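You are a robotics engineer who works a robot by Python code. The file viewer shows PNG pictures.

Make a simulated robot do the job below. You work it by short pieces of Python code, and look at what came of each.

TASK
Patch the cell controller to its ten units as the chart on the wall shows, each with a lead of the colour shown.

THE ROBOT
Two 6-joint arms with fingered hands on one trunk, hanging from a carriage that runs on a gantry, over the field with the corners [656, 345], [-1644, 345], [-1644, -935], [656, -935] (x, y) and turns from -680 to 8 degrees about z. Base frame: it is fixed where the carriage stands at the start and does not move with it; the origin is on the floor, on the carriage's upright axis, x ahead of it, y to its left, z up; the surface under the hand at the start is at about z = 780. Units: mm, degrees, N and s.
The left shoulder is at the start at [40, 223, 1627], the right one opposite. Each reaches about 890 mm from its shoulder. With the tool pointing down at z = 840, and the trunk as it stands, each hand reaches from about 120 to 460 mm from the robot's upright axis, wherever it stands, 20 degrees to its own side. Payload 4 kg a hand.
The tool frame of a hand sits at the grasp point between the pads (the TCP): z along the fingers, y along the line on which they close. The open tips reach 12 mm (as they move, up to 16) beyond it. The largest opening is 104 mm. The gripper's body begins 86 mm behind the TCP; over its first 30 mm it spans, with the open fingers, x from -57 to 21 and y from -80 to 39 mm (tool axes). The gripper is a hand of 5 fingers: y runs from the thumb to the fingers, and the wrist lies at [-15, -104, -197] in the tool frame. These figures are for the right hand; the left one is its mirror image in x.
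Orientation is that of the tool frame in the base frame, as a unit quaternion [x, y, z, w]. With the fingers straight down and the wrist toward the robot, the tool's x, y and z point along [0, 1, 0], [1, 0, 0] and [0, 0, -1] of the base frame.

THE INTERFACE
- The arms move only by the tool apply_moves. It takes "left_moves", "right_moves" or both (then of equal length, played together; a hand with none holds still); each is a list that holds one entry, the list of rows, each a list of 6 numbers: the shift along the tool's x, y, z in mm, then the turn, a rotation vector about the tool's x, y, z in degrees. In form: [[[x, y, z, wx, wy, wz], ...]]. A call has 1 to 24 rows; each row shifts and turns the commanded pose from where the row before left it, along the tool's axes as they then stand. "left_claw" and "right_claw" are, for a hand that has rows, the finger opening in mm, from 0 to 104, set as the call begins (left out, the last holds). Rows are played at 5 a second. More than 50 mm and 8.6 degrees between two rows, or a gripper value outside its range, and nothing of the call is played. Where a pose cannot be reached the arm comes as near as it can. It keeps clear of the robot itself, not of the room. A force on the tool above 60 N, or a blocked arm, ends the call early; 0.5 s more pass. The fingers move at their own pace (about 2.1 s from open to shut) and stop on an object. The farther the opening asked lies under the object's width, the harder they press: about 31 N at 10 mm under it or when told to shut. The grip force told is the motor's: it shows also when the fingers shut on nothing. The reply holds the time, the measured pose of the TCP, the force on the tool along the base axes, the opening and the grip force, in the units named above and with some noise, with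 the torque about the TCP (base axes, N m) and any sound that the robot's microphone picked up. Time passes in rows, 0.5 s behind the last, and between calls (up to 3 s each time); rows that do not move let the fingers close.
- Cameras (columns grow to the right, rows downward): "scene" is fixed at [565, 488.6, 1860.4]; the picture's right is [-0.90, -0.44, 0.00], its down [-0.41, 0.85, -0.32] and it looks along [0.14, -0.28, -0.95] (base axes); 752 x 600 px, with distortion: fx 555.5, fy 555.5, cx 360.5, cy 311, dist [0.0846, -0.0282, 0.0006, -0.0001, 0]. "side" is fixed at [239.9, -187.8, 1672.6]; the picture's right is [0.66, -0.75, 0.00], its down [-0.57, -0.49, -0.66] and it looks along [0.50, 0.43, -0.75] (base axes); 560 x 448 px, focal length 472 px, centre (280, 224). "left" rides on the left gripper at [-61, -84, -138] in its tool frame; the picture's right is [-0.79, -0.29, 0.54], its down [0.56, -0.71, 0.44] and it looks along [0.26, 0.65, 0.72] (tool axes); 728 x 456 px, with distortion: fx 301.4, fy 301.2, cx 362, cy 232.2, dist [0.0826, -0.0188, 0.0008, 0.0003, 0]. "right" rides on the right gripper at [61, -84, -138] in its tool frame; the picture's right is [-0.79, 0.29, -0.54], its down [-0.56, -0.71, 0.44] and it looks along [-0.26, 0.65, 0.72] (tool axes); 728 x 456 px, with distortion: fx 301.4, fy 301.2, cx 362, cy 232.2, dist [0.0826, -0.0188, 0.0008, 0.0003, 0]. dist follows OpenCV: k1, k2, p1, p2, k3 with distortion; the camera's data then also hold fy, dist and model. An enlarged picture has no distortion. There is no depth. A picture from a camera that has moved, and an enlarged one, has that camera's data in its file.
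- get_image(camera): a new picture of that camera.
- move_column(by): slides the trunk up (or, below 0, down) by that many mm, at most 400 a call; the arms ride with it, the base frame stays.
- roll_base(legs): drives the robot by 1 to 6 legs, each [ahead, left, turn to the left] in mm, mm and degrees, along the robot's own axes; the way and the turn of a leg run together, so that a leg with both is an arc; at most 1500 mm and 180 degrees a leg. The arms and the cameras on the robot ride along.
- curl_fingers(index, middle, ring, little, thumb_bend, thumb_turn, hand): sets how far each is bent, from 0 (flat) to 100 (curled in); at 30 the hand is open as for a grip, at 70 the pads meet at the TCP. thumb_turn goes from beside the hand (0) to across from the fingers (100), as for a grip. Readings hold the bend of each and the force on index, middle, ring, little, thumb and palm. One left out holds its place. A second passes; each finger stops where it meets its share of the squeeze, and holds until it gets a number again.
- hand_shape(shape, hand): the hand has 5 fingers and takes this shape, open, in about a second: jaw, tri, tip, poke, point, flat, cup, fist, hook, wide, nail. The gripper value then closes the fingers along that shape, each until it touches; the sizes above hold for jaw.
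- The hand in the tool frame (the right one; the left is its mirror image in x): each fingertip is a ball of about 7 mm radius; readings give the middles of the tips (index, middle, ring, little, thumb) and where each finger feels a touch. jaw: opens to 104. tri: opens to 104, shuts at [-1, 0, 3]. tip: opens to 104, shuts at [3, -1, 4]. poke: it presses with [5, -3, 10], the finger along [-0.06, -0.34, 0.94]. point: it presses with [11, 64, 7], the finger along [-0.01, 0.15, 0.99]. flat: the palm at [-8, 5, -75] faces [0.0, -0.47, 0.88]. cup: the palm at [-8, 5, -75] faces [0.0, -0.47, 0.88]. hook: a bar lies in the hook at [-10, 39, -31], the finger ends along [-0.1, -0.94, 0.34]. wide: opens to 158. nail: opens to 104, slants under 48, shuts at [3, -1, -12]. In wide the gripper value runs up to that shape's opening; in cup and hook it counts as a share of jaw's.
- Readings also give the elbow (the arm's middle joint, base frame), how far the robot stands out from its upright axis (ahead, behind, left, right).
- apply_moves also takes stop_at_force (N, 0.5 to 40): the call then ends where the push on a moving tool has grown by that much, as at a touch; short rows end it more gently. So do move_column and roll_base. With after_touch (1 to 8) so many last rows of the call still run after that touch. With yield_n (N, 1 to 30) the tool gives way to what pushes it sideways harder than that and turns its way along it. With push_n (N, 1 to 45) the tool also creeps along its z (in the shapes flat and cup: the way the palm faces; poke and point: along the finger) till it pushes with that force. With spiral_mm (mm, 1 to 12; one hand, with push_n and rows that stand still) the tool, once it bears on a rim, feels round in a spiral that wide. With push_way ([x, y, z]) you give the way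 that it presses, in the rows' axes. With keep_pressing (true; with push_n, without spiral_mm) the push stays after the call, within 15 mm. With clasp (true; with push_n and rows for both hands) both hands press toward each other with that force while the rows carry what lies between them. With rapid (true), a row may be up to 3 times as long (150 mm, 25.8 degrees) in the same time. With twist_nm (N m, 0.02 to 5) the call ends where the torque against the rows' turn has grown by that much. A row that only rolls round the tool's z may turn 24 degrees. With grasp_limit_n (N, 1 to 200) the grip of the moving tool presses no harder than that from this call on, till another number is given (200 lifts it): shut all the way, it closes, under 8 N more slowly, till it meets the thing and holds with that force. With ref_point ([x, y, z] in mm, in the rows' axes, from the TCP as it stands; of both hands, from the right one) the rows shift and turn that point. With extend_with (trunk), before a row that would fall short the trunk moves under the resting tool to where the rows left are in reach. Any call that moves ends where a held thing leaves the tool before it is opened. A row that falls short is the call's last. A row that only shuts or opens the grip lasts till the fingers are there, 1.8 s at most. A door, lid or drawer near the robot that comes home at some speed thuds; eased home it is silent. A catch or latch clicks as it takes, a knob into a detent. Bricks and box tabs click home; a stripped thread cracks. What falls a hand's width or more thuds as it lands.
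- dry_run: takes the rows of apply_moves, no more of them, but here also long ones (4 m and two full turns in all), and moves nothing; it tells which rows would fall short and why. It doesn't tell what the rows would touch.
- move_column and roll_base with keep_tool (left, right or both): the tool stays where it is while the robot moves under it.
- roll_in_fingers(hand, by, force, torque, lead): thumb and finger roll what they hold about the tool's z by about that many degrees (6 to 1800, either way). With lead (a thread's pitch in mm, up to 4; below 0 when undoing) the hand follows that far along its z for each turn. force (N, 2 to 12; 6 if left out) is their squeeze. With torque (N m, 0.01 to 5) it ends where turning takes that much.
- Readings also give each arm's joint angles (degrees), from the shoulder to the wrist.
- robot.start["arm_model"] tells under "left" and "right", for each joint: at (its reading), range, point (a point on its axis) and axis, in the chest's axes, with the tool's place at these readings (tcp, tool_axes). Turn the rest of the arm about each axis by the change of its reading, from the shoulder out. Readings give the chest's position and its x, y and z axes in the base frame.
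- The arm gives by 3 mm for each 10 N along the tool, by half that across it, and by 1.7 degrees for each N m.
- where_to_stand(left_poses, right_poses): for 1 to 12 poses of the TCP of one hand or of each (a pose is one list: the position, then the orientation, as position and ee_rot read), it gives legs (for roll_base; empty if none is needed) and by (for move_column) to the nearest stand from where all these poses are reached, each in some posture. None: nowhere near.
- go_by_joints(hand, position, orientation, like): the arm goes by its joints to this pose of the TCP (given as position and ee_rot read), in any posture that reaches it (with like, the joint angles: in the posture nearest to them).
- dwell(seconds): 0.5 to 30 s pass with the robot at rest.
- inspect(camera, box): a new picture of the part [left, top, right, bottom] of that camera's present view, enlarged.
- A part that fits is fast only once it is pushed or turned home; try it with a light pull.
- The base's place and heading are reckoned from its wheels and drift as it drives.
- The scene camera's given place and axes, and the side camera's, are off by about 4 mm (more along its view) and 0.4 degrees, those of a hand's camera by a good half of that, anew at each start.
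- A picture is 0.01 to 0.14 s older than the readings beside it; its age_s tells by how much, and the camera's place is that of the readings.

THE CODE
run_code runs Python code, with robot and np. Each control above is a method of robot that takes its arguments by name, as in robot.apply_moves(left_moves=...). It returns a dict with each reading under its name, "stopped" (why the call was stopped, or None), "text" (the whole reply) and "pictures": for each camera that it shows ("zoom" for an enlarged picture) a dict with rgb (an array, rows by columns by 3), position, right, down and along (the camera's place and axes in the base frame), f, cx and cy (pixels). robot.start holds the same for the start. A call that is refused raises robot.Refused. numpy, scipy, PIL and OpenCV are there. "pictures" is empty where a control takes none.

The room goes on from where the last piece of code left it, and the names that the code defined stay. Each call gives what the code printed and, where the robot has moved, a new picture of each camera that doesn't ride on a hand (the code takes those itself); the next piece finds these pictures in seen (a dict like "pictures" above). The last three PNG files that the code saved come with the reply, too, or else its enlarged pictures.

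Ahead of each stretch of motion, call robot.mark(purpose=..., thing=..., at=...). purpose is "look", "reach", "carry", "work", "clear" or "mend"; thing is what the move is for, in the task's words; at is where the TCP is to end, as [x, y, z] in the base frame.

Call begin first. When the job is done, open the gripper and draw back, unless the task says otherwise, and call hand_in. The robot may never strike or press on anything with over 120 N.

Request:
begin()

```text
The code runs in /workdir/runs/start0.
time_s: 0.0
left_position: [465.7, 399.8, 1124.1]
left_ee_rot: [0.707, 0.707, 0.001, 0.0]
left_force: [0.3, 0.4, 0.7]
left_ft_torque: [-0.03, -0.02, 0.01]
left_gripper_width: 103.6
left_grip_force: 0.1
left_shape: jaw
left_bend: [30.0, 30.0, 30.0, 30.0, 30.0, 98.0]
left_finger forces: [0.1, 0.1, 0.0, 0.0, 0.0, 0.0]
left_fingertips: [[-11.0, 57.2, 2.7], [9.7, 59.5, 3.6], [31.0, 59.5, -0.4], [55.9, 55.1, -18.3], [0.0, -59.7, 2.2]]
left_joint angles: [-4.3, 24.4, 0.0, 101.4, 21.2, -59.2, 5.5]
left_elbow: [47.4, 363.6, 1310.4]
right_position: [618.9, -73.8, 995.4]
right_ee_rot: [0.708, 0.707, -0.001, 0.002]
right_force: [-0.4, 0.2, -0.3]
right_ft_torque: [0.02, -0.01, 0.0]
right_gripper_width: 103.5
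right_grip_force: 0.1
right_shape: jaw
right_bend: [30.0, 30.0, 30.0, 30.0, 30.0, 98.0]
right_finger forces: [0.0, 0.1, 0.1, 0.0, 0.1, 0.0]
right_fingertips: [[10.9, 58.3, 3.1], [-10.3, 58.9, 4.3], [-31.1, 59.1, -0.3], [-54.8, 55.1, -18.7], [-0.1, -59.3, 1.7]]
right_joint angles: [36.8, -6.8, 0.0, 25.3, 163.9, 26.0, -165.5]
right_elbow: [270.1, -180.6, 1372.4]
trunk travel left (down, up): [-800.0, 0.0]
robot x, y, heading: [-1.6, 1.6, -0.0]
stands out: [695.0, 94.0, 462.0, 285.0]
chest position: [-1.3, 0.3, 1626.6]
chest axes: [[1.0, 0.0, 0.0], [0.0, 1.0, 0.0], [0.0, 0.0, 1.0]]
at 0 s; pictures: scene, side
```

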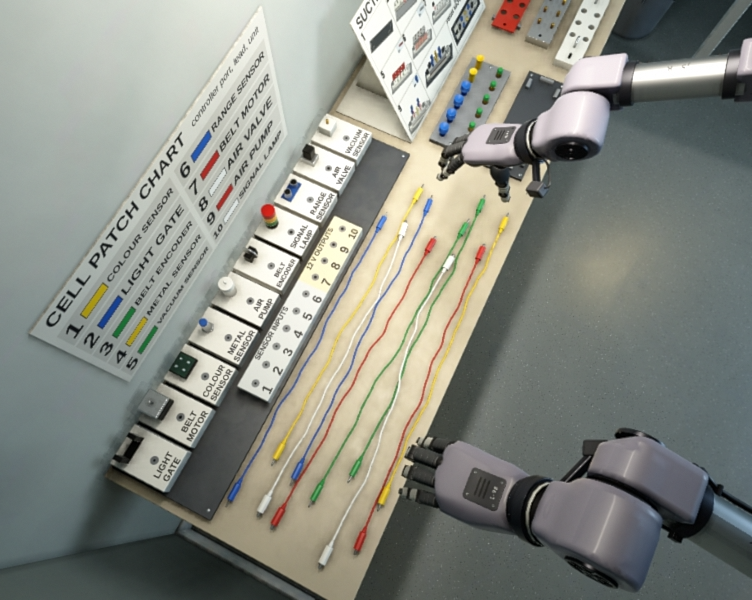

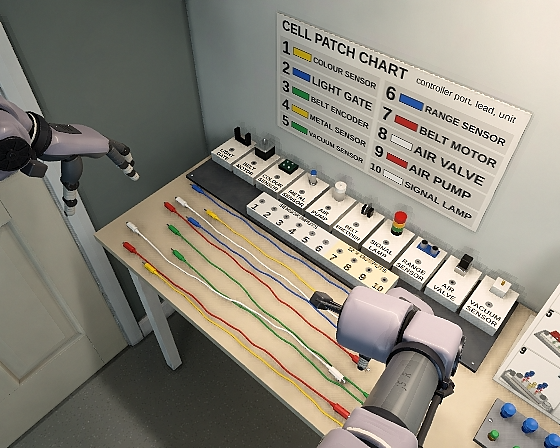

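```python
import json, os
from PIL import Image
print(robot.start.keys())
print(robot.start['arm_model'])
for k,v in robot.start['pictures'].items():
    print(k,{a:b for a,b in v.items() if a!='rgb'})
r=robot.inspect(camera='side',box=[270,0,540,240])
print(r['text'])
print({a:b for a,b in r['pictures']['zoom'].items() if a!='rgb'}, r['pictures']['zoom']['rgb'].shape)
r=robot.inspect(camera='scene',box=[100,300,300,520])
r=robot.inspect(camera='scene',box=[220,100,420,320])
```

```text
dict_keys(['stopped', 'text', 'time_s', 'left_position', 'left_ee_rot', 'left_force', 'left_ft_torque', 'left_gripper_width', 'left_grip_force', 'left_shape', 'left_bend', 'left_finger forces', 'left_fingertips', 'left_joint angles', 'left_elbow', 'right_position', 'right_ee_rot', 'right_force', 'right_ft_torque', 'right_gripper_width', 'right_grip_force', 'right_shape', 'right_bend', 'right_finger forces', 'right_fingertips', 'right_joint angles', 'right_elbow', 'trunk travel left (down, up)', 'robot x, y, heading', 'stands out', 'chest position', 'chest axes', 'pictures', 'arm_model'])
{'left': {'at': [-4.31, 24.41, 0.0, 101.42, 21.18, -59.24, 5.47], 'range': [[-66.0, 170.0], [-23.0, 147.0], [0.0, 0.0], [2.0, 144.0], [-164.0, 164.0], [-115.0, 115.0], [-172.0, 172.0]], 'point': [[40.0, 152.3, 0.0], [40.0, 223.0, 0.0], [32.9, 265.7, -93.7], [46.7, 365.2, -314.7], [148.6, 369.4, -331.6], [361.4, 414.5, -305.7], [394.5, 414.5, -349.7]], 'axis': [[0.0, -1.0, 0.0], [0.9972, 0.0, -0.0751], [0.0, 0.0, 0.0], [-0.031, -0.9106, -0.4121], [-0.991, 0.0818, -0.1062], [-0.0761, -0.9955, -0.0573], [-0.6018, 0.0, 0.7987]], 'slides': [False, False, False, False, False, False, False], 'tcp': [465.9, 399.5, -503.0], 'tool_axes': [[0.0, 1.0, 0.0], [1.0, 0.0, -0.0001], [-0.0001, 0.0, -1.0]]}, 'right': {'at':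 [36.83, -6.76, 0.0, 25.33, 163.86, 26.03, -165.46], 'range': [[-66.0, 170.0], [-23.0, 147.0], [0.0, 0.0], [2.0, 144.0], [-164.0, 164.0], [-115.0, 115.0], [-172.0, 172.0]], 'point': [[40.0, -152.4, 0.0], [40.0, -223.0, 0.0], [101.5, -210.8, -82.0], [269.1, -182.5, -255.4], [341.9, -170.4, -327.7], [514.4, -87.5, -434.4], [547.5, -87.8, -478.4]], 'axis': [[0.0, -1.0, 0.0], [-0.8004, 0.0, -0.5994], [0.0, 0.0, 0.0], [0.0706, -0.993, -0.0942], [0.8805, 0.1064, -0.462], [-0.1981, 0.9679, -0.1546], [0.6021, -0.0043, -0.7984]], 'slides': [False, False, False, False, False, False, False], 'tcp': [619.0, -73.5, -631.7], 'tool_axes': [[0.0024, 1.0, -0.0036], [1.0, -0.0024, 0.0003], [0.0003, -0.0036, -1.0]]}}
scene {'position': array([ 565. ,  488.6, 1860.4]), 'right': array([-0.8998, -0.4362,  0.    ]), 'down': array([-0.414 ,  0.854 , -0.3151]), 'along': array([ 0.1374, -0.2835, -0.9491]), 'f': 555.5, 'cx': 360.5, 'cy': 311.0, 'fy': 555.5, 'dist': array([ 0.0846, -0.0282,  0.0006, -0.0001,  0.    ]), 'model': 'radial', 'age_s': 0.072}
right {'position': array([ 536.1,  -12.7, 1132.3]), 'right': array([ 0.2854, -0.789 ,  0.5441]), 'down': array([-0.7071, -0.5565, -0.4361]), 'along': array([ 0.6469, -0.2603, -0.7168]), 'f': 301.4, 'cx': 362.0, 'cy': 232.2, 'fy': 301.2, 'dist': array([ 0.0826, -0.0188,  0.0008,  0.0003,  0.    ]), 'model': 'radial', 'age_s': 0.083}
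left {'position': array([ 380.8,  338.4, 1263.3]), 'right': array([-0.2883, -0.7886, -0.5432]), 'down': array([-0.7056,  0.5585, -0.4363]), 'along': array([ 0.6474,  0.2575, -0.7174]), 'f': 301.4, 'cx': 362.0, 'cy': 232.2, 'fy': 301.2, 'dist': array([ 0.0826, -0.0188,  0.0008,  0.0003,  0.    ]), 'model': 'radial', 'age_s': 0.077}
side {'position': array([ 239.9, -187.8, 1672.6]), 'right': array([ 0.6568, -0.754 ,  0.    ]), 'down': array([-0.5661, -0.4931, -0.6606]), 'along': array([ 0.4981,  0.4339, -0.7507]), 'f': 471.9, 'cx': 280.0, 'cy': 224.0, 'age_s': 0.076}
1.87 times; it has an f, cx and cy of its own
{'position': array([ 239.9, -187.8, 1672.6]), 'right': array([ 0.6568, -0.754 ,  0.    ]), 'down': array([-0.5661, -0.4931, -0.6606]), 'along': array([ 0.4981,  0.4339, -0.7507]), 'f': 880.8, 'cx': 46.7, 'cy': 418.1, 'age_s': 0.076} (448, 560, 3)
at 0 s; pictures: 002_zoom.png, 003_zoom.png, 004_zoom.png
```

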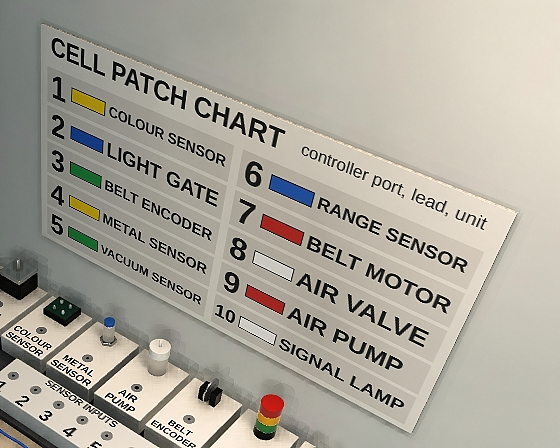

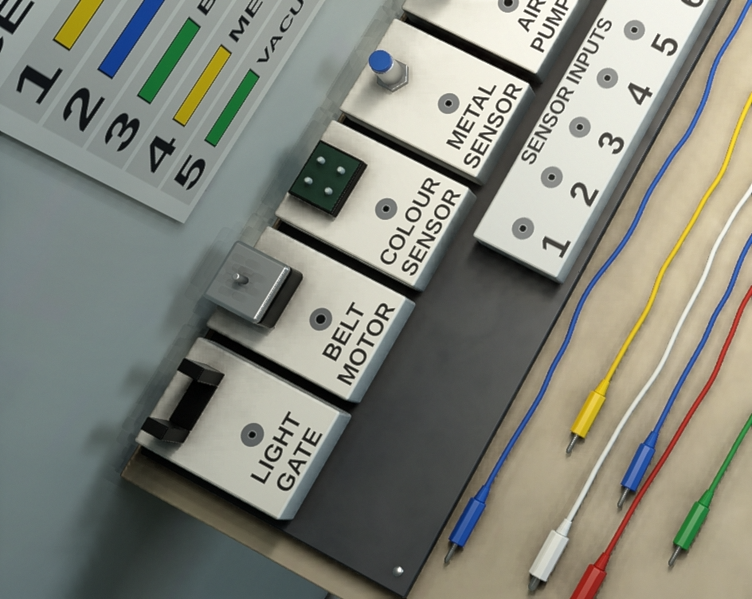

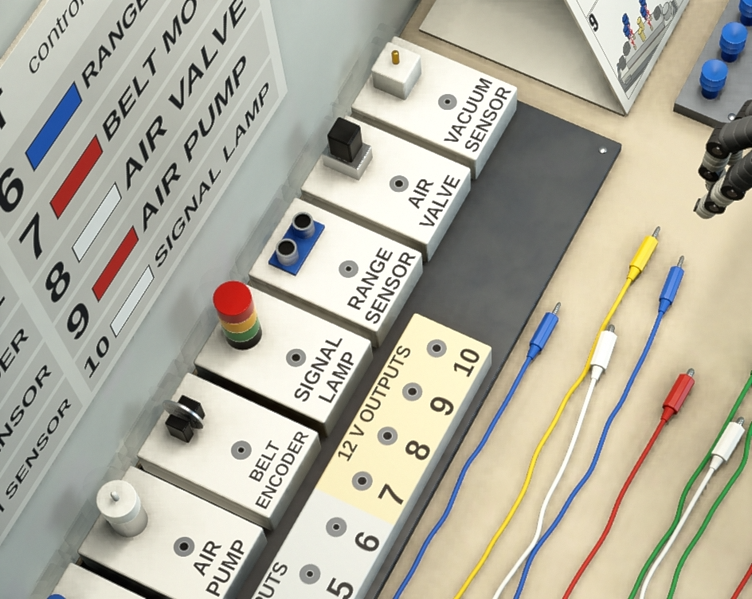

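```python
def save(p,name):
    Image.fromarray(p['rgb']).save(name)
r=robot.get_image(camera='left'); PL0=r['pictures']['left']; save(PL0,'l0.png')
r=robot.get_image(camera='right'); PR0=r['pictures']['right']; save(PR0,'r0.png')
r=robot.inspect(camera='scene',box=[215,430,405,582]); save(r['pictures']['zoom'],'z.png'); print(r['text'])
```

```text
3.99 times; it has an f, cx and cy of its own
at 0 s; pictures: l0.png, r0.png, z.png
```

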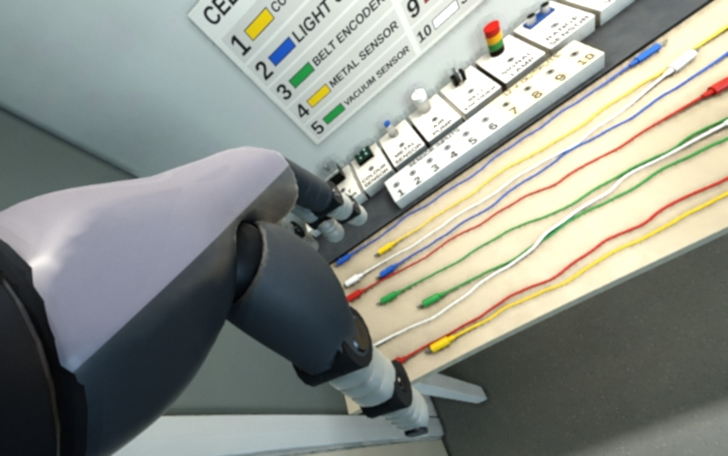

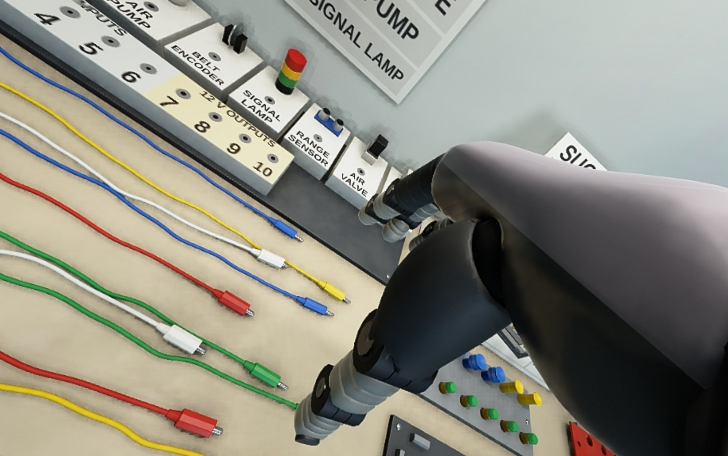

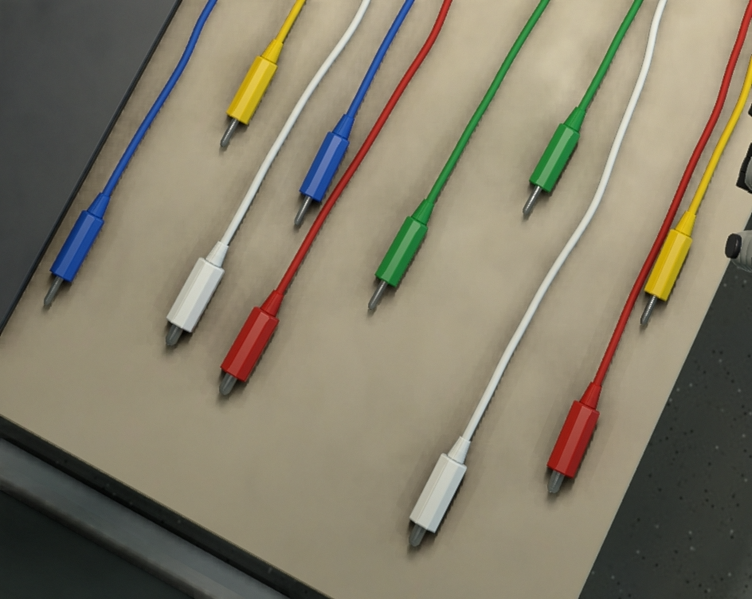

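```python
import cv2
from scipy.spatial.transform import Rotation as Rot
from scipy.optimize import least_squares
def ray(p,u,v):
    f=p['f']; fy=p.get('fy',f)
    if p.get('dist') is not None and np.any(np.array(p['dist'])!=0):
        K=np.array([[f,0,p['cx']],[0,fy,p['cy']],[0,0,1.]])
        xy=cv2.undistortPoints(np.array([[[u,v]]],float),K,np.array(p['dist'],float))[0,0]
    else: xy=np.array([(u-p['cx'])/f,(v-p['cy'])/fy])
    d=np.array(p['right'])*xy[0]+np.array(p['down'])*xy[1]+np.array(p['along'])
    return np.array(p['position'],float),d/np.linalg.norm(d)
def proj(p,X):
    X=np.atleast_2d(np.array(X,float))-np.array(p['position'])
    c=np.stack([X@np.array(p['right']),X@np.array(p['down']),X@np.array(p['along'])],1)
    x=c[:,0]/c[:,2]; y=c[:,1]/c[:,2]
    if p.get('dist') is not None:
        k1,k2,p1,p2,k3=p['dist']; r2=x*x+y*y; s=1+k1*r2+k2*r2*r2+k3*r2**3
        x,y=x*s+2*p1*x*y+p2*(r2+2*x*x), y*s+p1*(r2+2*y*y)+2*p2*x*y
    o=np.stack([p['f']*x+p['cx'],p.get('fy',p['f'])*y+p['cy']],1)
    return o[0] if len(o)==1 else o
def atz(p,u,v,z):
    o,d=ray(p,u,v); return o+d*(z-o[2])/d[2]
def tri(obs):
    A=np.zeros((3,3)); b=np.zeros(3); rs=[]
    for p,u,v in obs:
        o,d=ray(p,u,v); M=np.eye(3)-np.outer(d,d); A+=M; b+=M@o; rs.append((o,M))
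    X=np.linalg.solve(A,b)
    return X,[round(float(np.linalg.norm(M@(X-o))),2) for o,M in rs]
np.set_printoptions(precision=2,suppress=True,linewidth=150)
def zoom(cam,box):
    return robot.inspect(camera=cam,box=[int(round(b)) for b in box])['pictures']['zoom']
Z={}
Z['r_a']=zoom('right',[160,200,360,325]); save(Z['r_a'],'a.png')
Z['r_b']=zoom('right',[140,320,340,445]); save(Z['r_b'],'b.png')
Z['r_c']=zoom('right',[140,60,390,216]); save(Z['r_c'],'c.png')
```

```text
at 0 s; pictures: a.png, b.png, c.png
```

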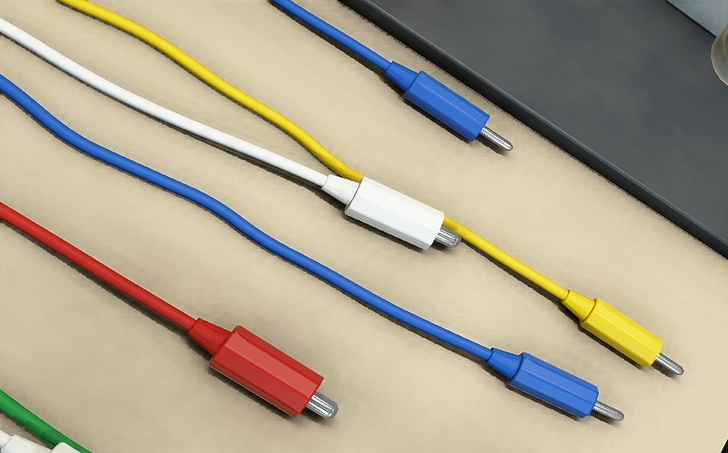

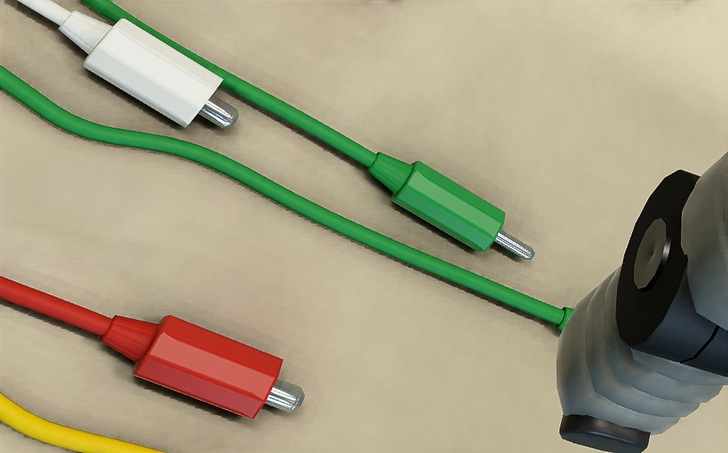

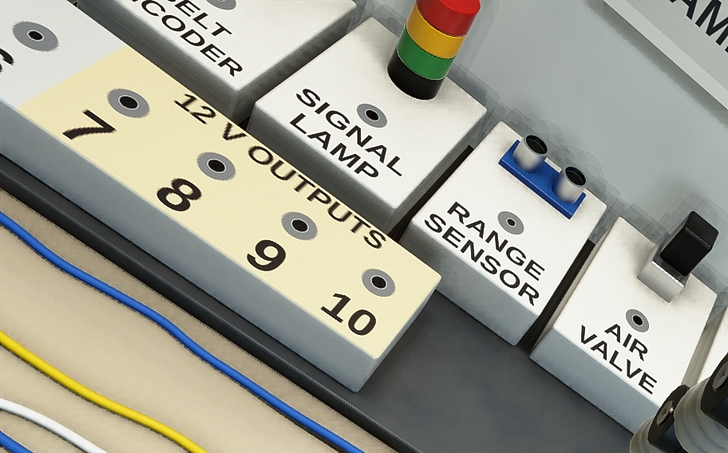

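```python
Z['s_r']=zoom('scene',[220,100,420,320]); Z['s_l']=zoom('scene',[100,300,300,520])
for nm,a,b in [('p10',(379,282),(437,347)),('p9',(299,225),(412,391)),('p8',(216,165),(387,436)),('p7',(128,102),(362,481)),('p6',(35,35),(336,526)),('lamp',(371,115),(296,357)),('range',(511,222),(348,269)),('valve',(637,320),(399,183))]:
    print(nm,tri([(Z['r_c'],*a),(Z['s_r'],*b)]))
for nm,a,b in [('blue tip',(512,148),(559,303)),('yellow tip',(683,372),(658,227)),('blue2 tip',(623,417),(682,257)),('red tip',(336,411),(693,370))]:
    print(nm,tri([(Z['r_a'],*a),(Z['s_r'],*b)]))
# mosaics
def mosaic(cam,box,tw,th):
    tiles=[]
    for y in np.arange(box[1],box[3],th*0.85):
        for x in np.arange(box[0],box[2],tw*0.85):
            W,H={'scene':(752,600),'side':(560,448),'left':(728,456),'right':(728,456)}[cam]
            x0=min(x,W-tw); y0=min(y,H-th)
            tiles.append(zoom(cam,[x0,y0,x0+tw,y0+th]))
    return tiles
def ortho(tiles,xr,yr,z,s):
    # image: up = +x, right = -y
    xs=np.arange(xr[1],xr[0],-1/s); ys=np.arange(yr[1],yr[0],-1/s)
    Yg,Xg=np.meshgrid(ys,xs); P=np.stack([Xg.ravel(),Yg.ravel(),np.full(Xg.size,z)],1)
    out=np.zeros(Xg.shape+(3,),np.uint8); best=np.full(Xg.shape,-1e9)
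    for t in tiles:
        uv=proj(t,P); u=uv[:,0].reshape(Xg.shape).astype(np.float32); v=uv[:,1].reshape(Xg.shape).astype(np.float32)
        H,W=t['rgb'].shape[:2]
        m=np.minimum(np.minimum(u,W-1-u),np.minimum(v,H-1-v))
        im=cv2.remap(t['rgb'],u,v,cv2.INTER_LINEAR)
        k=(m>best)&(m>=0); out[k]=im[k]; best[k]=m[k]
    return out
def grid(im,xr,yr,s,step=50):
    im=im.copy()
    for x in np.arange(np.ceil(xr[0]/step)*step,xr[1],step):
        r=int(round((xr[1]-x)*s)); cv2.line(im,(0,r),(12,r),(255,0,255),1); cv2.putText(im,str(int(x)),(14,r+4),0,0.4,(255,0,255),1)
    for y in np.arange(np.ceil(yr[0]/step)*step,yr[1],step):
        c=int(round((yr[1]-y)*s)); cv2.line(im,(c,0),(c,12),(255,0,255),1); cv2.putText(im,str(int(y)),(c-12,24),0,0.4,(255,0,255),1)
    return im
T0=mosaic('scene',[100,100,540,600],188,150)
print(len(T0))
xr=(520,1100); yr=(-250,750)
Image.fromarray(grid(ortho(T0,xr,yr,785,1.6),xr,yr,1.6)).save('o.png')
```

```text
p10 (array([828.62,  31.19, 823.93]), [2.4, 2.4])
p9 (array([829.58,  71.5 , 822.74]), [2.34, 2.34])
p8 (array([830.27, 111.72, 821.95]), [2.58, 2.58])
p7 (array([830.51, 151.66, 821.75]), [2.46, 2.46])
p6 (array([831.  , 191.44, 821.89]), [1.99, 1.99])
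lamp (array([919.92,  84.96, 823.26]), [1.86, 1.86])
range (array([919.06,   1.52, 824.09]), [2.38, 2.38])
valve (array([917.01, -81.61, 825.92]), [1.77, 1.77])
blue tip (array([768.62, -60.87, 789.34]), [3.17, 3.17])
yellow tip (array([ 724.9 , -154.7 ,  793.71]), [3.13, 3.13])
blue2 tip (array([ 697.57, -139.17,  792.84]), [3.67, 3.67])
red tip (array([652.35, -53.95, 788.18]), [4.02, 4.02])
12
at 0 s; pictures: o.png
```

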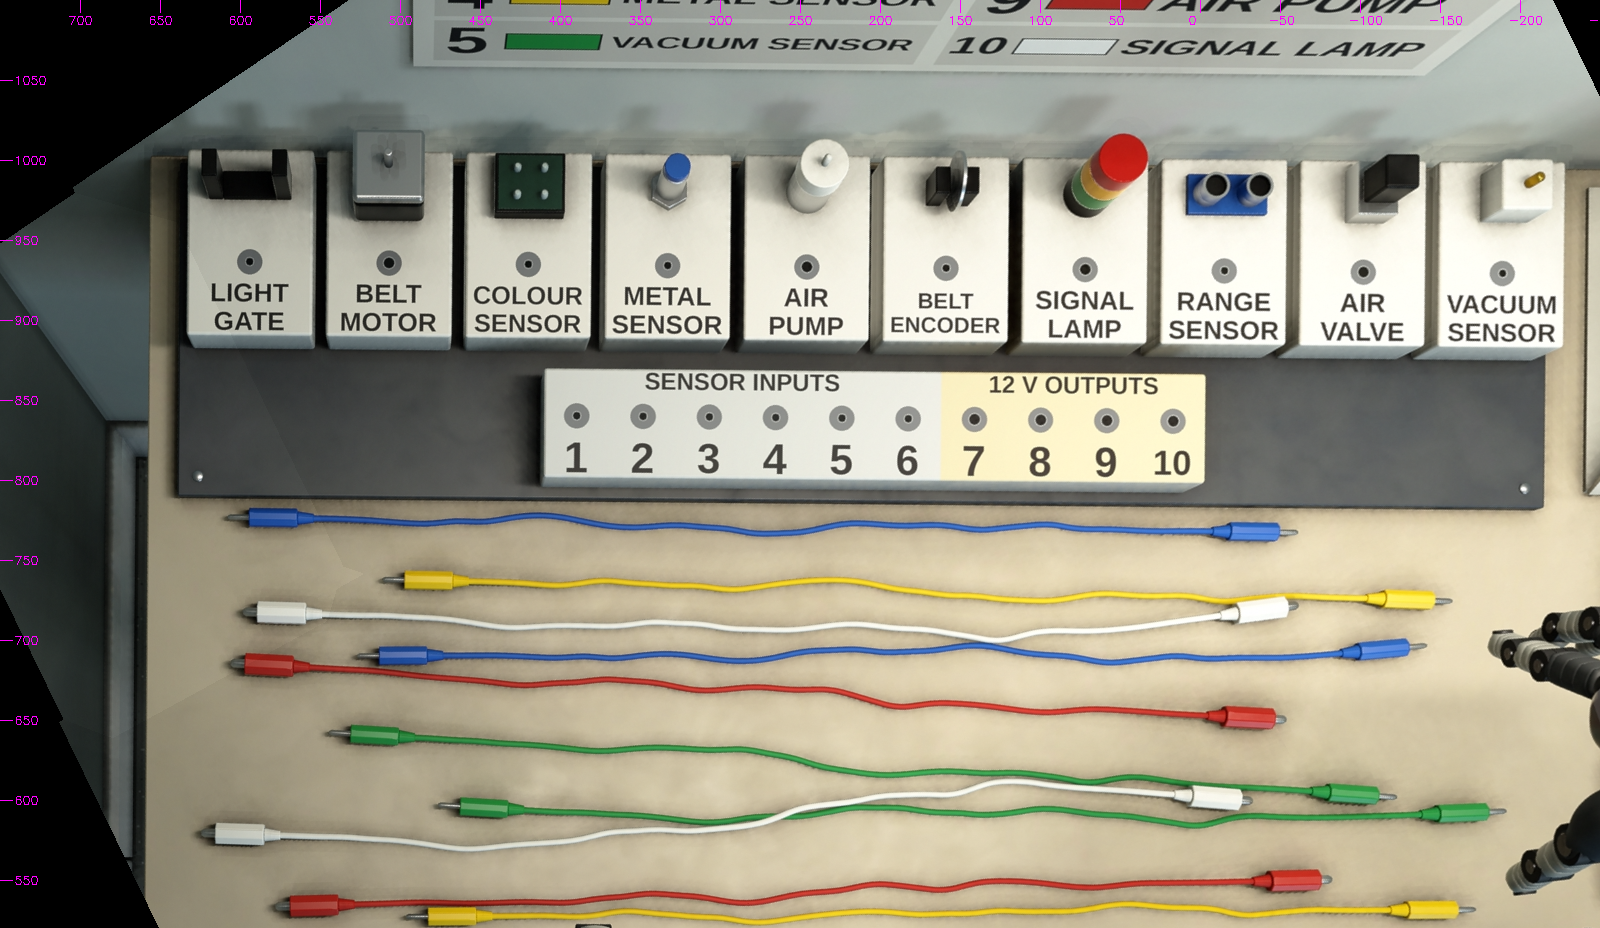

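```python
units=['LIGHT GATE','BELT MOTOR','COLOUR SENSOR','METAL SENSOR','AIR PUMP','BELT ENCODER','SIGNAL LAMP','RANGE SENSOR','AIR VALVE','VACUUM SENSOR']
S={}
for i in range(10): S['p%d'%(i+1)]=np.array([831.,391.5-40*i,822.])
for i,u in enumerate(units): S[u]=np.array([922.,589-83.8*i,822.])
WH={'scene':(752,600),'side':(560,448),'left':(728,456),'right':(728,456)}
def zoom_at(cam,p,X,k=6):
    W,H=WH[cam]; u,v=proj(p,X)
    if not(0<u<W and 0<v<H): return None
    w,h=W/k,H/k
    x0=np.clip(u-w/2,0,W-w); y0=np.clip(v-h/2,0,H-h)
    return zoom(cam,[x0,y0,x0+w,y0+h])
def patch(p,C,R=20,s=6):
    return ortho([p],(C[0]-R,C[0]+R),(C[1]-R,C[1]+R),C[2],s)
def ring_center(p,C,R=20,s=6,rr=7.6,search=12):
    im=patch(p,C,R,s); g=cv2.GaussianBlur(im.astype(np.float32).mean(2),(0,0),1.0)
    n=int((rr+2.5)*s); yy,xx=np.mgrid[-n:n+1,-n:n+1]/s; r=np.hypot(xx,yy)
    inner=np.clip((rr-r)*s/2+0.5,0,1)*(r>4.2); outer=np.clip((r-rr)*s/2+0.5,0,1)*(r<rr+2.2)
    K=(outer/outer.sum()-inner/inner.sum()).astype(np.float32)
    resp=cv2.filter2D(g,-1,K)
    Y,Xx=np.mgrid[:g.shape[0],:g.shape[1]]; m=np.hypot(Y-R*s,Xx-R*s)<search*s
    resp[~m]=-1e3
    iy,ix=np.unravel_index(resp.argmax(),resp.shape)
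    # refine by edge fit
    c=np.array([ix,iy],float)
    for it in range(2):
        pts=[]
        for a in np.linspace(0,2*np.pi,72,endpoint=False):
            t=np.arange((rr-1.8)*s,(rr+1.8)*s,0.5)
            pr=cv2.remap(g,(c[0]+t*np.cos(a)).astype(np.float32)[None],(c[1]+t*np.sin(a)).astype(np.float32)[None],cv2.INTER_LINEAR)[0]
            d=np.gradient(pr); j=d.argmax()
            if 0<j<len(t)-1 and d[j]>1.0: pts.append(c+t[j]*np.array([np.cos(a),np.sin(a)]))
        if len(pts)<15: return None
        pts=np.array(pts)
        o=least_squares(lambda q:np.hypot(*(pts-q[:2]).T)-q[2],[c[0],c[1],rr*s],loss='cauchy',f_scale=0.7)
        c=o.x[:2]
    X=np.array([C[0]+R-c[1]/s,C[1]+R-c[0]/s,C[2]])
    inl=int((np.abs(o.fun)<1.2).sum())
    cv2.circle(im,(int(round(c[0])),int(round(c[1]))),int(o.x[2]),(255,0,0),1)
    return dict(X=X,r=o.x[2]/s,inl=inl,resp=float(resp.max()),im=im,p=p)
P0={c:robot.get_image(camera=c)['pictures'][c] for c in WH}
OBS=[]; rows=[]
for cam in WH:
    row=[]
    for k,C in S.items():
        z=zoom_at(cam,P0[cam],C); d=ring_center(z,C) if z is not None else None
        if d is not None:
            OBS.append((cam,k,d)); row.append(cv2.resize(d['im'],(80,80),interpolation=cv2.INTER_AREA))
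            print(cam,k,d['X'],round(d['r'],2),d['inl'],round(d['resp']))
        else: row.append(np.zeros((80,80,3),np.uint8))
    rows.append(np.hstack(row))
Image.fromarray(np.vstack(rows)).save('o.png')
```

```text
scene p1 [830.83 393.31 822.  ] 7.64 72 75
scene p2 [830.53 353.24 822.  ] 7.64 72 76
scene p3 [830.07 313.32 822.  ] 7.58 72 77
scene p4 [829.77 273.35 822.  ] 7.64 72 78
scene p5 [829.36 233.36 822.  ] 7.63 72 79
scene p6 [829.02 193.28 822.  ] 7.63 72 79
scene p7 [828.6  153.28 822.  ] 7.63 72 72
scene p8 [828.29 113.4  822.  ] 7.56 72 72
scene p9 [827.87  73.5  822.  ] 7.62 72 72
scene p10 [827.47  33.44 822.  ] 7.61 72 72
scene LIGHT GATE [923.8  590.58 822.  ] 7.63 72 81
scene BELT MOTOR [923.05 506.53 822.  ] 7.62 72 81
scene COLOUR SENSOR [922.22 422.46 822.  ] 7.63 72 89
scene METAL SENSOR [921.4  338.38 822.  ] 7.62 72 92
scene AIR PUMP [920.61 254.44 822.  ] 7.62 72 93
scene BELT ENCODER [919.84 170.35 822.  ] 7.62 72 93
scene SIGNAL LAMP [919.07  86.53 822.  ] 7.61 72 93
scene RANGE SENSOR [918.22   2.6  822.  ] 7.6 72 91
scene AIR VALVE [917.43 -81.42 822.  ] 7.6 72 92
scene VACUUM SENSOR [ 916.7  -165.29  822.  ] 7.58 72 90
side p1 [832.09 387.69 822.  ] 7.65 68 80
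side p2 [831.98 347.51 822.  ] 7.66 64 81
side p3 [831.93 307.45 822.  ] 7.61 65 81
side p4 [831.79 267.38 822.  ] 7.67 68 82
side p5 [831.71 227.17 822.  ] 7.64 66 83
side p6 [831.62 187.03 822.  ] 7.68 70 86
side p7 [831.49 146.86 822.  ] 7.67 71 78
side p8 [831.42 106.79 822.  ] 7.61 72 77
side p9 [831.32  66.74 822.  ] 7.65 72 76
side p10 [831.26  26.61 822.  ] 7.64 72 75
side LIGHT GATE [923.91 586.36 822.  ] 7.66 68 85
side BELT MOTOR [923.72 502.07 822.  ] 7.67 66 85
side COLOUR SENSOR [923.46 417.71 822.  ] 7.65 69 95
side METAL SENSOR [923.27 333.38 822.  ] 7.66 70 99
side AIR PUMP [923.06 249.13 822.  ] 7.66 70 99
side BELT ENCODER [922.82 164.87 822.  ] 7.65 72 99
side SIGNAL LAMP [922.64  80.61 822.  ] 7.65 72 97
side RANGE SENSOR [922.47  -3.64 822.  ] 7.65 71 93
side AIR VALVE [922.25 -87.86 822.  ] 7.66 72 93
side VACUUM SENSOR [ 922.02 -172.09  822.  ] 7.65 72 91
left p1 [831.66 388.29 822.  ] 7.57 72 87
left p2 [831.56 348.38 822.  ] 7.57 72 88
left p3 [831.49 308.54 822.  ] 7.52 72 87
left p4 [831.38 268.67 822.  ] 7.57 72 89
left p5 [831.28 228.77 822.  ] 7.53 72 83
left p6 [831.24 188.8  822.  ] 7.52 72 83
left p7 [831.09 148.89 822.  ] 7.53 72 72
left p8 [830.92 109.05 822.  ] 7.48 72 71
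left p9 [830.94  69.23 822.  ] 7.54 72 72
left p10 [830.83  29.29 822.  ] 7.49 72 67
left LIGHT GATE [911.38 585.22 822.  ] 6.49 15 22
left BELT MOTOR [922.9  501.72 822.  ] 7.47 55 62
left COLOUR SENSOR [922.63 418.   822.  ] 7.51 72 97
left METAL SENSOR [922.47 334.21 822.  ] 7.52 72 101
left AIR PUMP [922.25 250.38 822.  ] 7.54 72 98
left BELT ENCODER [922.19 166.59 822.  ] 7.46 72 87
left SIGNAL LAMP [921.89  82.8  822.  ] 7.45 71 83
left RANGE SENSOR [921.63  -1.   822.  ] 7.49 72 82
right p4 [832.87 270.54 822.  ] 7.67 72 81
right p5 [832.79 230.44 822.  ] 7.67 72 89
right p6 [832.64 190.29 822.  ] 7.65 72 86
right p7 [832.65 150.17 822.  ] 7.65 72 72
right p8 [832.52 110.15 822.  ] 7.6 72 73
right p9 [832.44  70.13 822.  ] 7.64 72 71
right p10 [832.39  30.   822.  ] 7.64 72 74
right AIR PUMP [924.08 252.37 822.  ] 7.64 72 92
right BELT ENCODER [923.86 168.14 822.  ] 7.65 72 103
right SIGNAL LAMP [923.63  83.99 822.  ] 7.64 72 88
right RANGE SENSOR [923.51  -0.2  822.  ] 7.64 72 93
right AIR VALVE [923.3  -84.35 822.  ] 7.63 72 95
at 0 s; pictures: o.png
```

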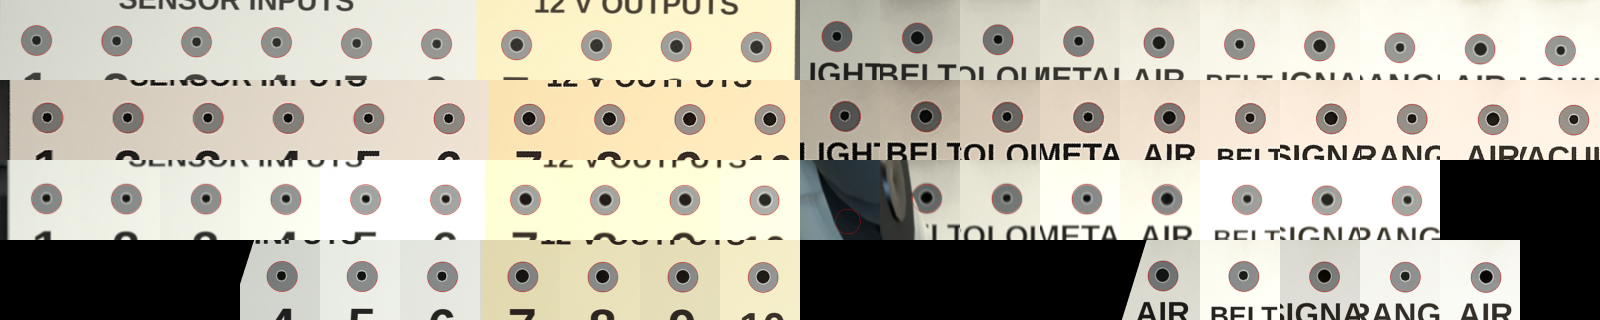

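```python
def camR(p): 
    M=np.stack([p['right'],p['down'],p['along']],1).astype(float); U,_,Vt=np.linalg.svd(M); return U@Vt
def corr(p,d):
    # d: translation in the camera's own axes (mm), rotation vector in its own axes (deg)
    R=camR(p); q=dict(p); q['position']=np.array(p['position'])+R@d[:3]
    R2=R@Rot.from_rotvec(np.radians(d[3:6])).as_matrix(); q['right'],q['down'],q['along']=R2.T; return q
def panel(v):
    x0,y0,z0,th,dx,dz=v; c,s=np.cos(np.radians(th)),np.sin(np.radians(th)); o={}
    for i in range(10):
        a,b=0,180-40*i; o['p%d'%(i+1)]=np.array([x0+c*a-s*b,y0+s*a+c*b,z0])
        a,b=dx,378-84*i; o[units[i]]=np.array([x0+c*a-s*b,y0+s*a+c*b,z0+dz])
    return o
cams=list(WH)
good=[(c,k,d) for c,k,d in OBS if d['inl']>=64]
def res(v):
    Sx=panel(v[:6]); r=[]
    for c,k,d in good:
        i=cams.index(c); q=corr(d['p'],v[6+6*i:12+6*i]); u=proj(d['p'],d['X'])
        r+=list((proj(q,Sx[k])-u)/0.4)
    for i,c in enumerate(cams):
        sc=1 if i<2 else 0.6
        r+=list(v[6+6*i:9+6*i]/(np.array([2.5,2.5,4])*sc))+list(v[9+6*i:12+6*i]/(0.3*sc))
    return np.array(r)
o=least_squares(res,np.r_[831,210,822,0,91,0,np.zeros(24)])
print(o.x[:6]); print(o.x[6:].reshape(4,6)); print(np.std(o.fun[:-24])*0.4)
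CC={c:o.x[6+6*i:12+6*i].copy() for i,c in enumerate(cams)}
S=panel(o.x[:6]); PV=o.x[:6].copy()
print(np.sqrt(np.diag(np.linalg.inv(o.jac.T@o.jac)))[:6])
```

```text
[832.33 209.32 821.98  -0.11  90.96   0.21]
[[ 0.37 -4.    1.79  0.08 -0.07 -0.4 ]
 [-1.87 -1.11  4.38  0.01  0.05 -0.04]
 [-0.89  0.09 -0.89 -0.01 -0.03 -0.02]
 [-0.33  0.87  0.55  0.05  0.08  0.02]]
0.1046125477658913
[1.45 1.15 1.37 0.1  0.07 0.18]
at 0 s; pictures: none, as the robot has not moved
```

```python
def zc(cam,X,k=6,base=None):
    if base is None: base=robot.get_image(camera=cam)['pictures'][cam]
    z=zoom_at(cam,corr(base,CC[cam]),X,k)
    return None if z is None else corr(z,CC[cam])
def viewpatch(p,C,axis,L=35,Wd=15,s=10):
    # rectify onto the plane through C that holds 'axis' and faces the camera; axis points right
    a=np.array(axis,float); a/=np.linalg.norm(a); v=np.array(C)-p['position']; v/=np.linalg.norm(v)
    b=np.cross(v,a); b/=np.linalg.norm(b)
    t=np.arange(-L,L,1/s); w=np.arange(-Wd,Wd,1/s); Tg,Wg=np.meshgrid(t,w)
    P=np.array(C)+Tg.reshape(-1,1)*a+Wg.reshape(-1,1)*b; uv=proj(p,P)
    im=cv2.remap(p['rgb'],uv[:,0].reshape(Tg.shape).astype(np.float32),uv[:,1].reshape(Tg.shape).astype(np.float32),cv2.INTER_CUBIC)
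    return im
def ticks(im,L,Wd,s):
    im=im.copy()
    for t in range(-int(L),int(L)+1):
        c=int((t+L)*s); cv2.line(im,(c,0),(c,10 if t%5==0 else 4),(255,0,255),1)
        if t%10==0: cv2.putText(im,str(t),(c-8,22),0,0.4,(255,0,255),1)
    for w in range(-int(Wd),int(Wd)+1):
        r=int((w+Wd)*s); cv2.line(im,(0,r),(10 if w%5==0 else 4,r),(255,0,255),1)
    return im
rows=[]
for C in [(555,-68,786.5),(610,-104,785.5),(655,-40,786.5)]:
    row=[]
    for cam in ['right','scene']:
        p=zc(cam,C,base=P0[cam]); row.append(ticks(viewpatch(p,C,(0,-1,0)),35,15,10))
    rows.append(np.hstack(row))
Image.fromarray(np.vstack(rows)).save('o.png')
```

```text
at 0 s; pictures: o.png
```

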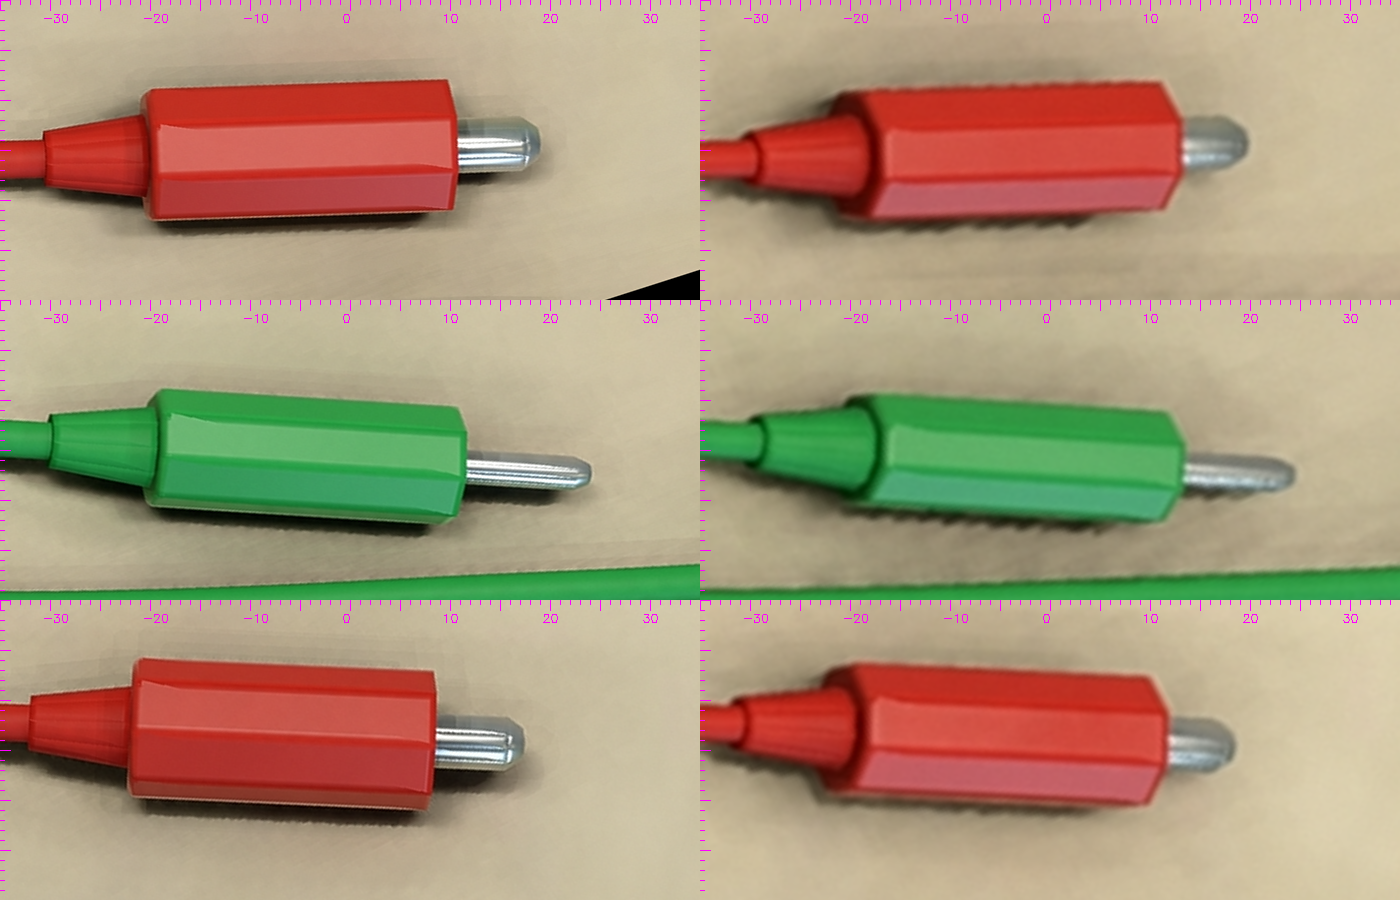

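```python
AM=robot.start['arm_model']
def fk(h,q,full=False):
    m=AM[h]; R=np.eye(3); t=np.zeros(3); pts=[]
    for i in range(7):
        pt=np.array(m['point'][i]); pts.append(R@pt+t)
        if i==2: continue
        a=np.array(m['axis'][i]); a=a/np.linalg.norm(a); th=np.radians(q[i]-m['at'][i])
        K=np.array([[0,-a[2],a[1]],[a[2],0,-a[0]],[-a[1],a[0],0]])
        Ri=np.eye(3)+np.sin(th)*K+(1-np.cos(th))*K@K
        t=t+R@(pt-Ri@pt); R=R@Ri
    p=R@np.array(m['tcp'])+t; Rt=R@np.array(m['tool_axes']).T
    return (p,Rt,pts) if full else (p,Rt)
IDX=[0,1,3,4,5,6]
def ik(h,p,R,q0):
    rg=np.array(AM[h]['range'])[IDX]
    def f(x):
        q=np.zeros(7); q[IDX]=x; pp,RR=fk(h,q)
        return np.r_[pp-p,Rot.from_matrix(RR@R.T).as_rotvec()*200]
    x0=np.clip(np.array(q0,float)[IDX],rg[:,0]+.01,rg[:,1]-.01)
    o=least_squares(f,x0,bounds=(rg[:,0],rg[:,1]),xtol=1e-6,ftol=1e-6,max_nfev=60)
    q=np.zeros(7); q[IDX]=o.x
    return q,float(np.linalg.norm(o.fun)),float(np.min(np.minimum(o.x-rg[:,0],rg[:,1]-o.x)))
SG={'right':1,'left':-1}
def R_grasp(h,d,t):
    # d: horizontal pin direction; t: tilt of tool z from straight down toward the pin; pin toward little-finger side
    d=np.array([d[0],d[1],0.]); d/=np.linalg.norm(d); t=np.radians(t); dn=np.array([0,0,-1.])
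    z=np.cos(t)*dn+np.sin(t)*d; x=SG[h]*(-np.cos(t)*d+np.sin(t)*dn); return np.stack([x,np.cross(z,x),z],1)
def R_ins(h,psi,a):
    ps=np.radians(psi)*SG[h]; e=np.array([np.cos(ps),np.sin(ps),0]); a=np.radians(a); dn=np.array([0,0,-1.])
    z=np.cos(a)*dn+np.sin(a)*e; x=SG[h]*(np.cos(a)*e-np.sin(a)*dn); return np.stack([x,np.cross(z,x),z],1)
def allsol(h,p,R,n=25):
    rg=np.array(AM[h]['range']); out=[]; rs=np.random.RandomState(0)
    for i in range(n):
        q,e,m=ik(h,p,R,rs.uniform(rg[:,0],rg[:,1]))
        if e<0.5 and not any(np.abs(q-s).max()<1 for s in out): out.append(q)
    return out
for ch in [(250,210,1400),(330,210,1400),(300,210,1500)]:
    ch=np.array(ch,float); print('chest',ch)
    for nm,p,R in [('g',(530,-150,787),R_grasp('right',(0,-1),45)),('g',(770,-40,787),R_grasp('right',(0,-1),45)),('i0',(832,190,842),R_ins('right',0,45)),('i45',(832,190,842),R_ins('right',45,45)),('i45',(922,-165,842),R_ins('right',45,45)),('i90',(922,-165,842),R_ins('right',90,45))]:
        print(nm,p,[s[IDX].round(0).tolist() for s in allsol('right',np.array(p)-ch,R,12)])
```

```text
chest [ 250.  210. 1400.]
g (530, -150, 787) [[-30.0, 9.0, 106.0, 133.0, 46.0, -164.0], [-29.0, -1.0, 85.0, -78.0, -36.0, 43.0]]
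g (770, -40, 787) [[10.0, -8.0, 70.0, 120.0, 48.0, -168.0], [12.0, -11.0, 45.0, -85.0, -44.0, 44.0]]
i0 (832, 190, 842) []
i45 (832, 190, 842) [[9.0, -21.0, 52.0, -79.0, -16.0, 123.0]]
i45 (922, -165, 842) [[30.0, 12.0, 40.0, 35.0, -17.0, 31.0]]
i90 (922, -165, 842) []
chest [ 330.  210. 1400.]
g (530, -150, 787) [[-41.0, 8.0, 111.0, 126.0, 43.0, -155.0], [-40.0, 1.0, 89.0, -86.0, -34.0, 56.0]]
g (770, -40, 787) [[-5.0, -9.0, 86.0, 121.0, 48.0, -172.0], [-3.0, -13.0, 62.0, -86.0, -42.0, 39.0]]
i0 (832, 190, 842) []
i45 (832, 190, 842) []
i45 (922, -165, 842) [[10.0, 14.0, 66.0, 23.0, -22.0, 48.0]]
i90 (922, -165, 842) []
chest [ 300.  210. 1500.]
g (530, -150, 787) [[-24.0, 3.0, 59.0, -105.0, -35.0, 81.0], [-27.0, 3.0, 84.0, 109.0, 35.0, -140.0]]
g (770, -40, 787) [[15.0, -9.0, 41.0, 97.0, 42.0, -136.0]]
i0 (832, 190, 842) []
i45 (832, 190, 842) [[12.0, -12.0, 31.0, -143.0, -17.0, -164.0], [8.0, -14.0, 54.0, 119.0, 12.0, -70.0]]
i45 (922, -165, 842) []
i90 (922, -165, 842) []
at 0 s; pictures: none, as the robot has not moved
```

```python
robot.mark(purpose='reach',thing='plugs of the first lead',at=[770,-30,800])
r=robot.hand_shape(shape='tip',hand='right')
r=robot.hand_shape(shape='tip',hand='left')
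print(r['text'])
a=zoom('scene',[425,90,575,210]); save(a,'a.png')
b=zoom('scene',[390,410,560,546]); save(b,'b.png')
c=zoom('side',[10,100,160,220]); d=robot.get_image(camera='right')['pictures']['right']
Image.fromarray(np.hstack([c['rgb'],d['rgb'][:448]])).save('c.png')
```

```text
time_s: 1.8
left_position: [465.6, 399.8, 1124.1]
left_ee_rot: [0.707, 0.707, 0.001, 0.0]
left_force: [-1.2, -0.6, 0.5]
left_ft_torque: [0.01, -0.01, 0.02]
left_gripper_width: 99.1
left_grip_force: 0.0
left_shape: tip
left_bend: [32.0, 90.0, 92.0, 92.0, 30.0, 98.0]
left_finger forces: [0.0, 0.1, 0.0, 0.1, 0.0, 0.0]
left_fingertips: [[-11.0, 57.0, 3.0], [8.9, -3.4, -43.3], [26.6, -7.2, -50.5], [42.1, -10.7, -55.1], [0.0, -59.7, 2.2]]
left_joint angles: [-4.3, 24.4, 0.0, 101.4, 21.2, -59.2, 5.5]
left_elbow: [47.4, 363.6, 1310.4]
right_position: [618.9, -73.8, 995.5]
right_ee_rot: [0.708, 0.707, -0.001, 0.002]
right_force: [0.6, 0.0, -0.3]
right_ft_torque: [-0.01, 0.02, -0.05]
right_gripper_width: 104.1
right_grip_force: 0.3
right_shape: tip
right_bend: [30.0, 93.0, 95.0, 96.0, 30.0, 98.0]
right_finger forces: [0.0, 0.0, 0.0, 0.0, 0.0, 0.0]
right_fingertips: [[10.9, 58.4, 2.8], [-10.6, -2.8, -47.2], [-25.8, -6.5, -54.9], [-42.4, -9.6, -61.9], [0.4, -60.0, 1.4]]
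right_joint angles: [36.8, -6.8, 0.0, 25.3, 163.9, 26.0, -165.5]
right_elbow: [270.1, -180.6, 1372.4]
trunk travel left (down, up): [-800.0, 0.0]
robot x, y, heading: [-1.6, 1.6, -0.0]
stands out: [686.0, 94.0, 462.0, 285.0]
chest position: [-1.3, 0.3, 1626.6]
chest axes: [[1.0, 0.0, 0.0], [0.0, 1.0, 0.0], [0.0, 0.0, 1.0]]
at 2 s; pictures: scene, side, a.png, b.png, c.png
```

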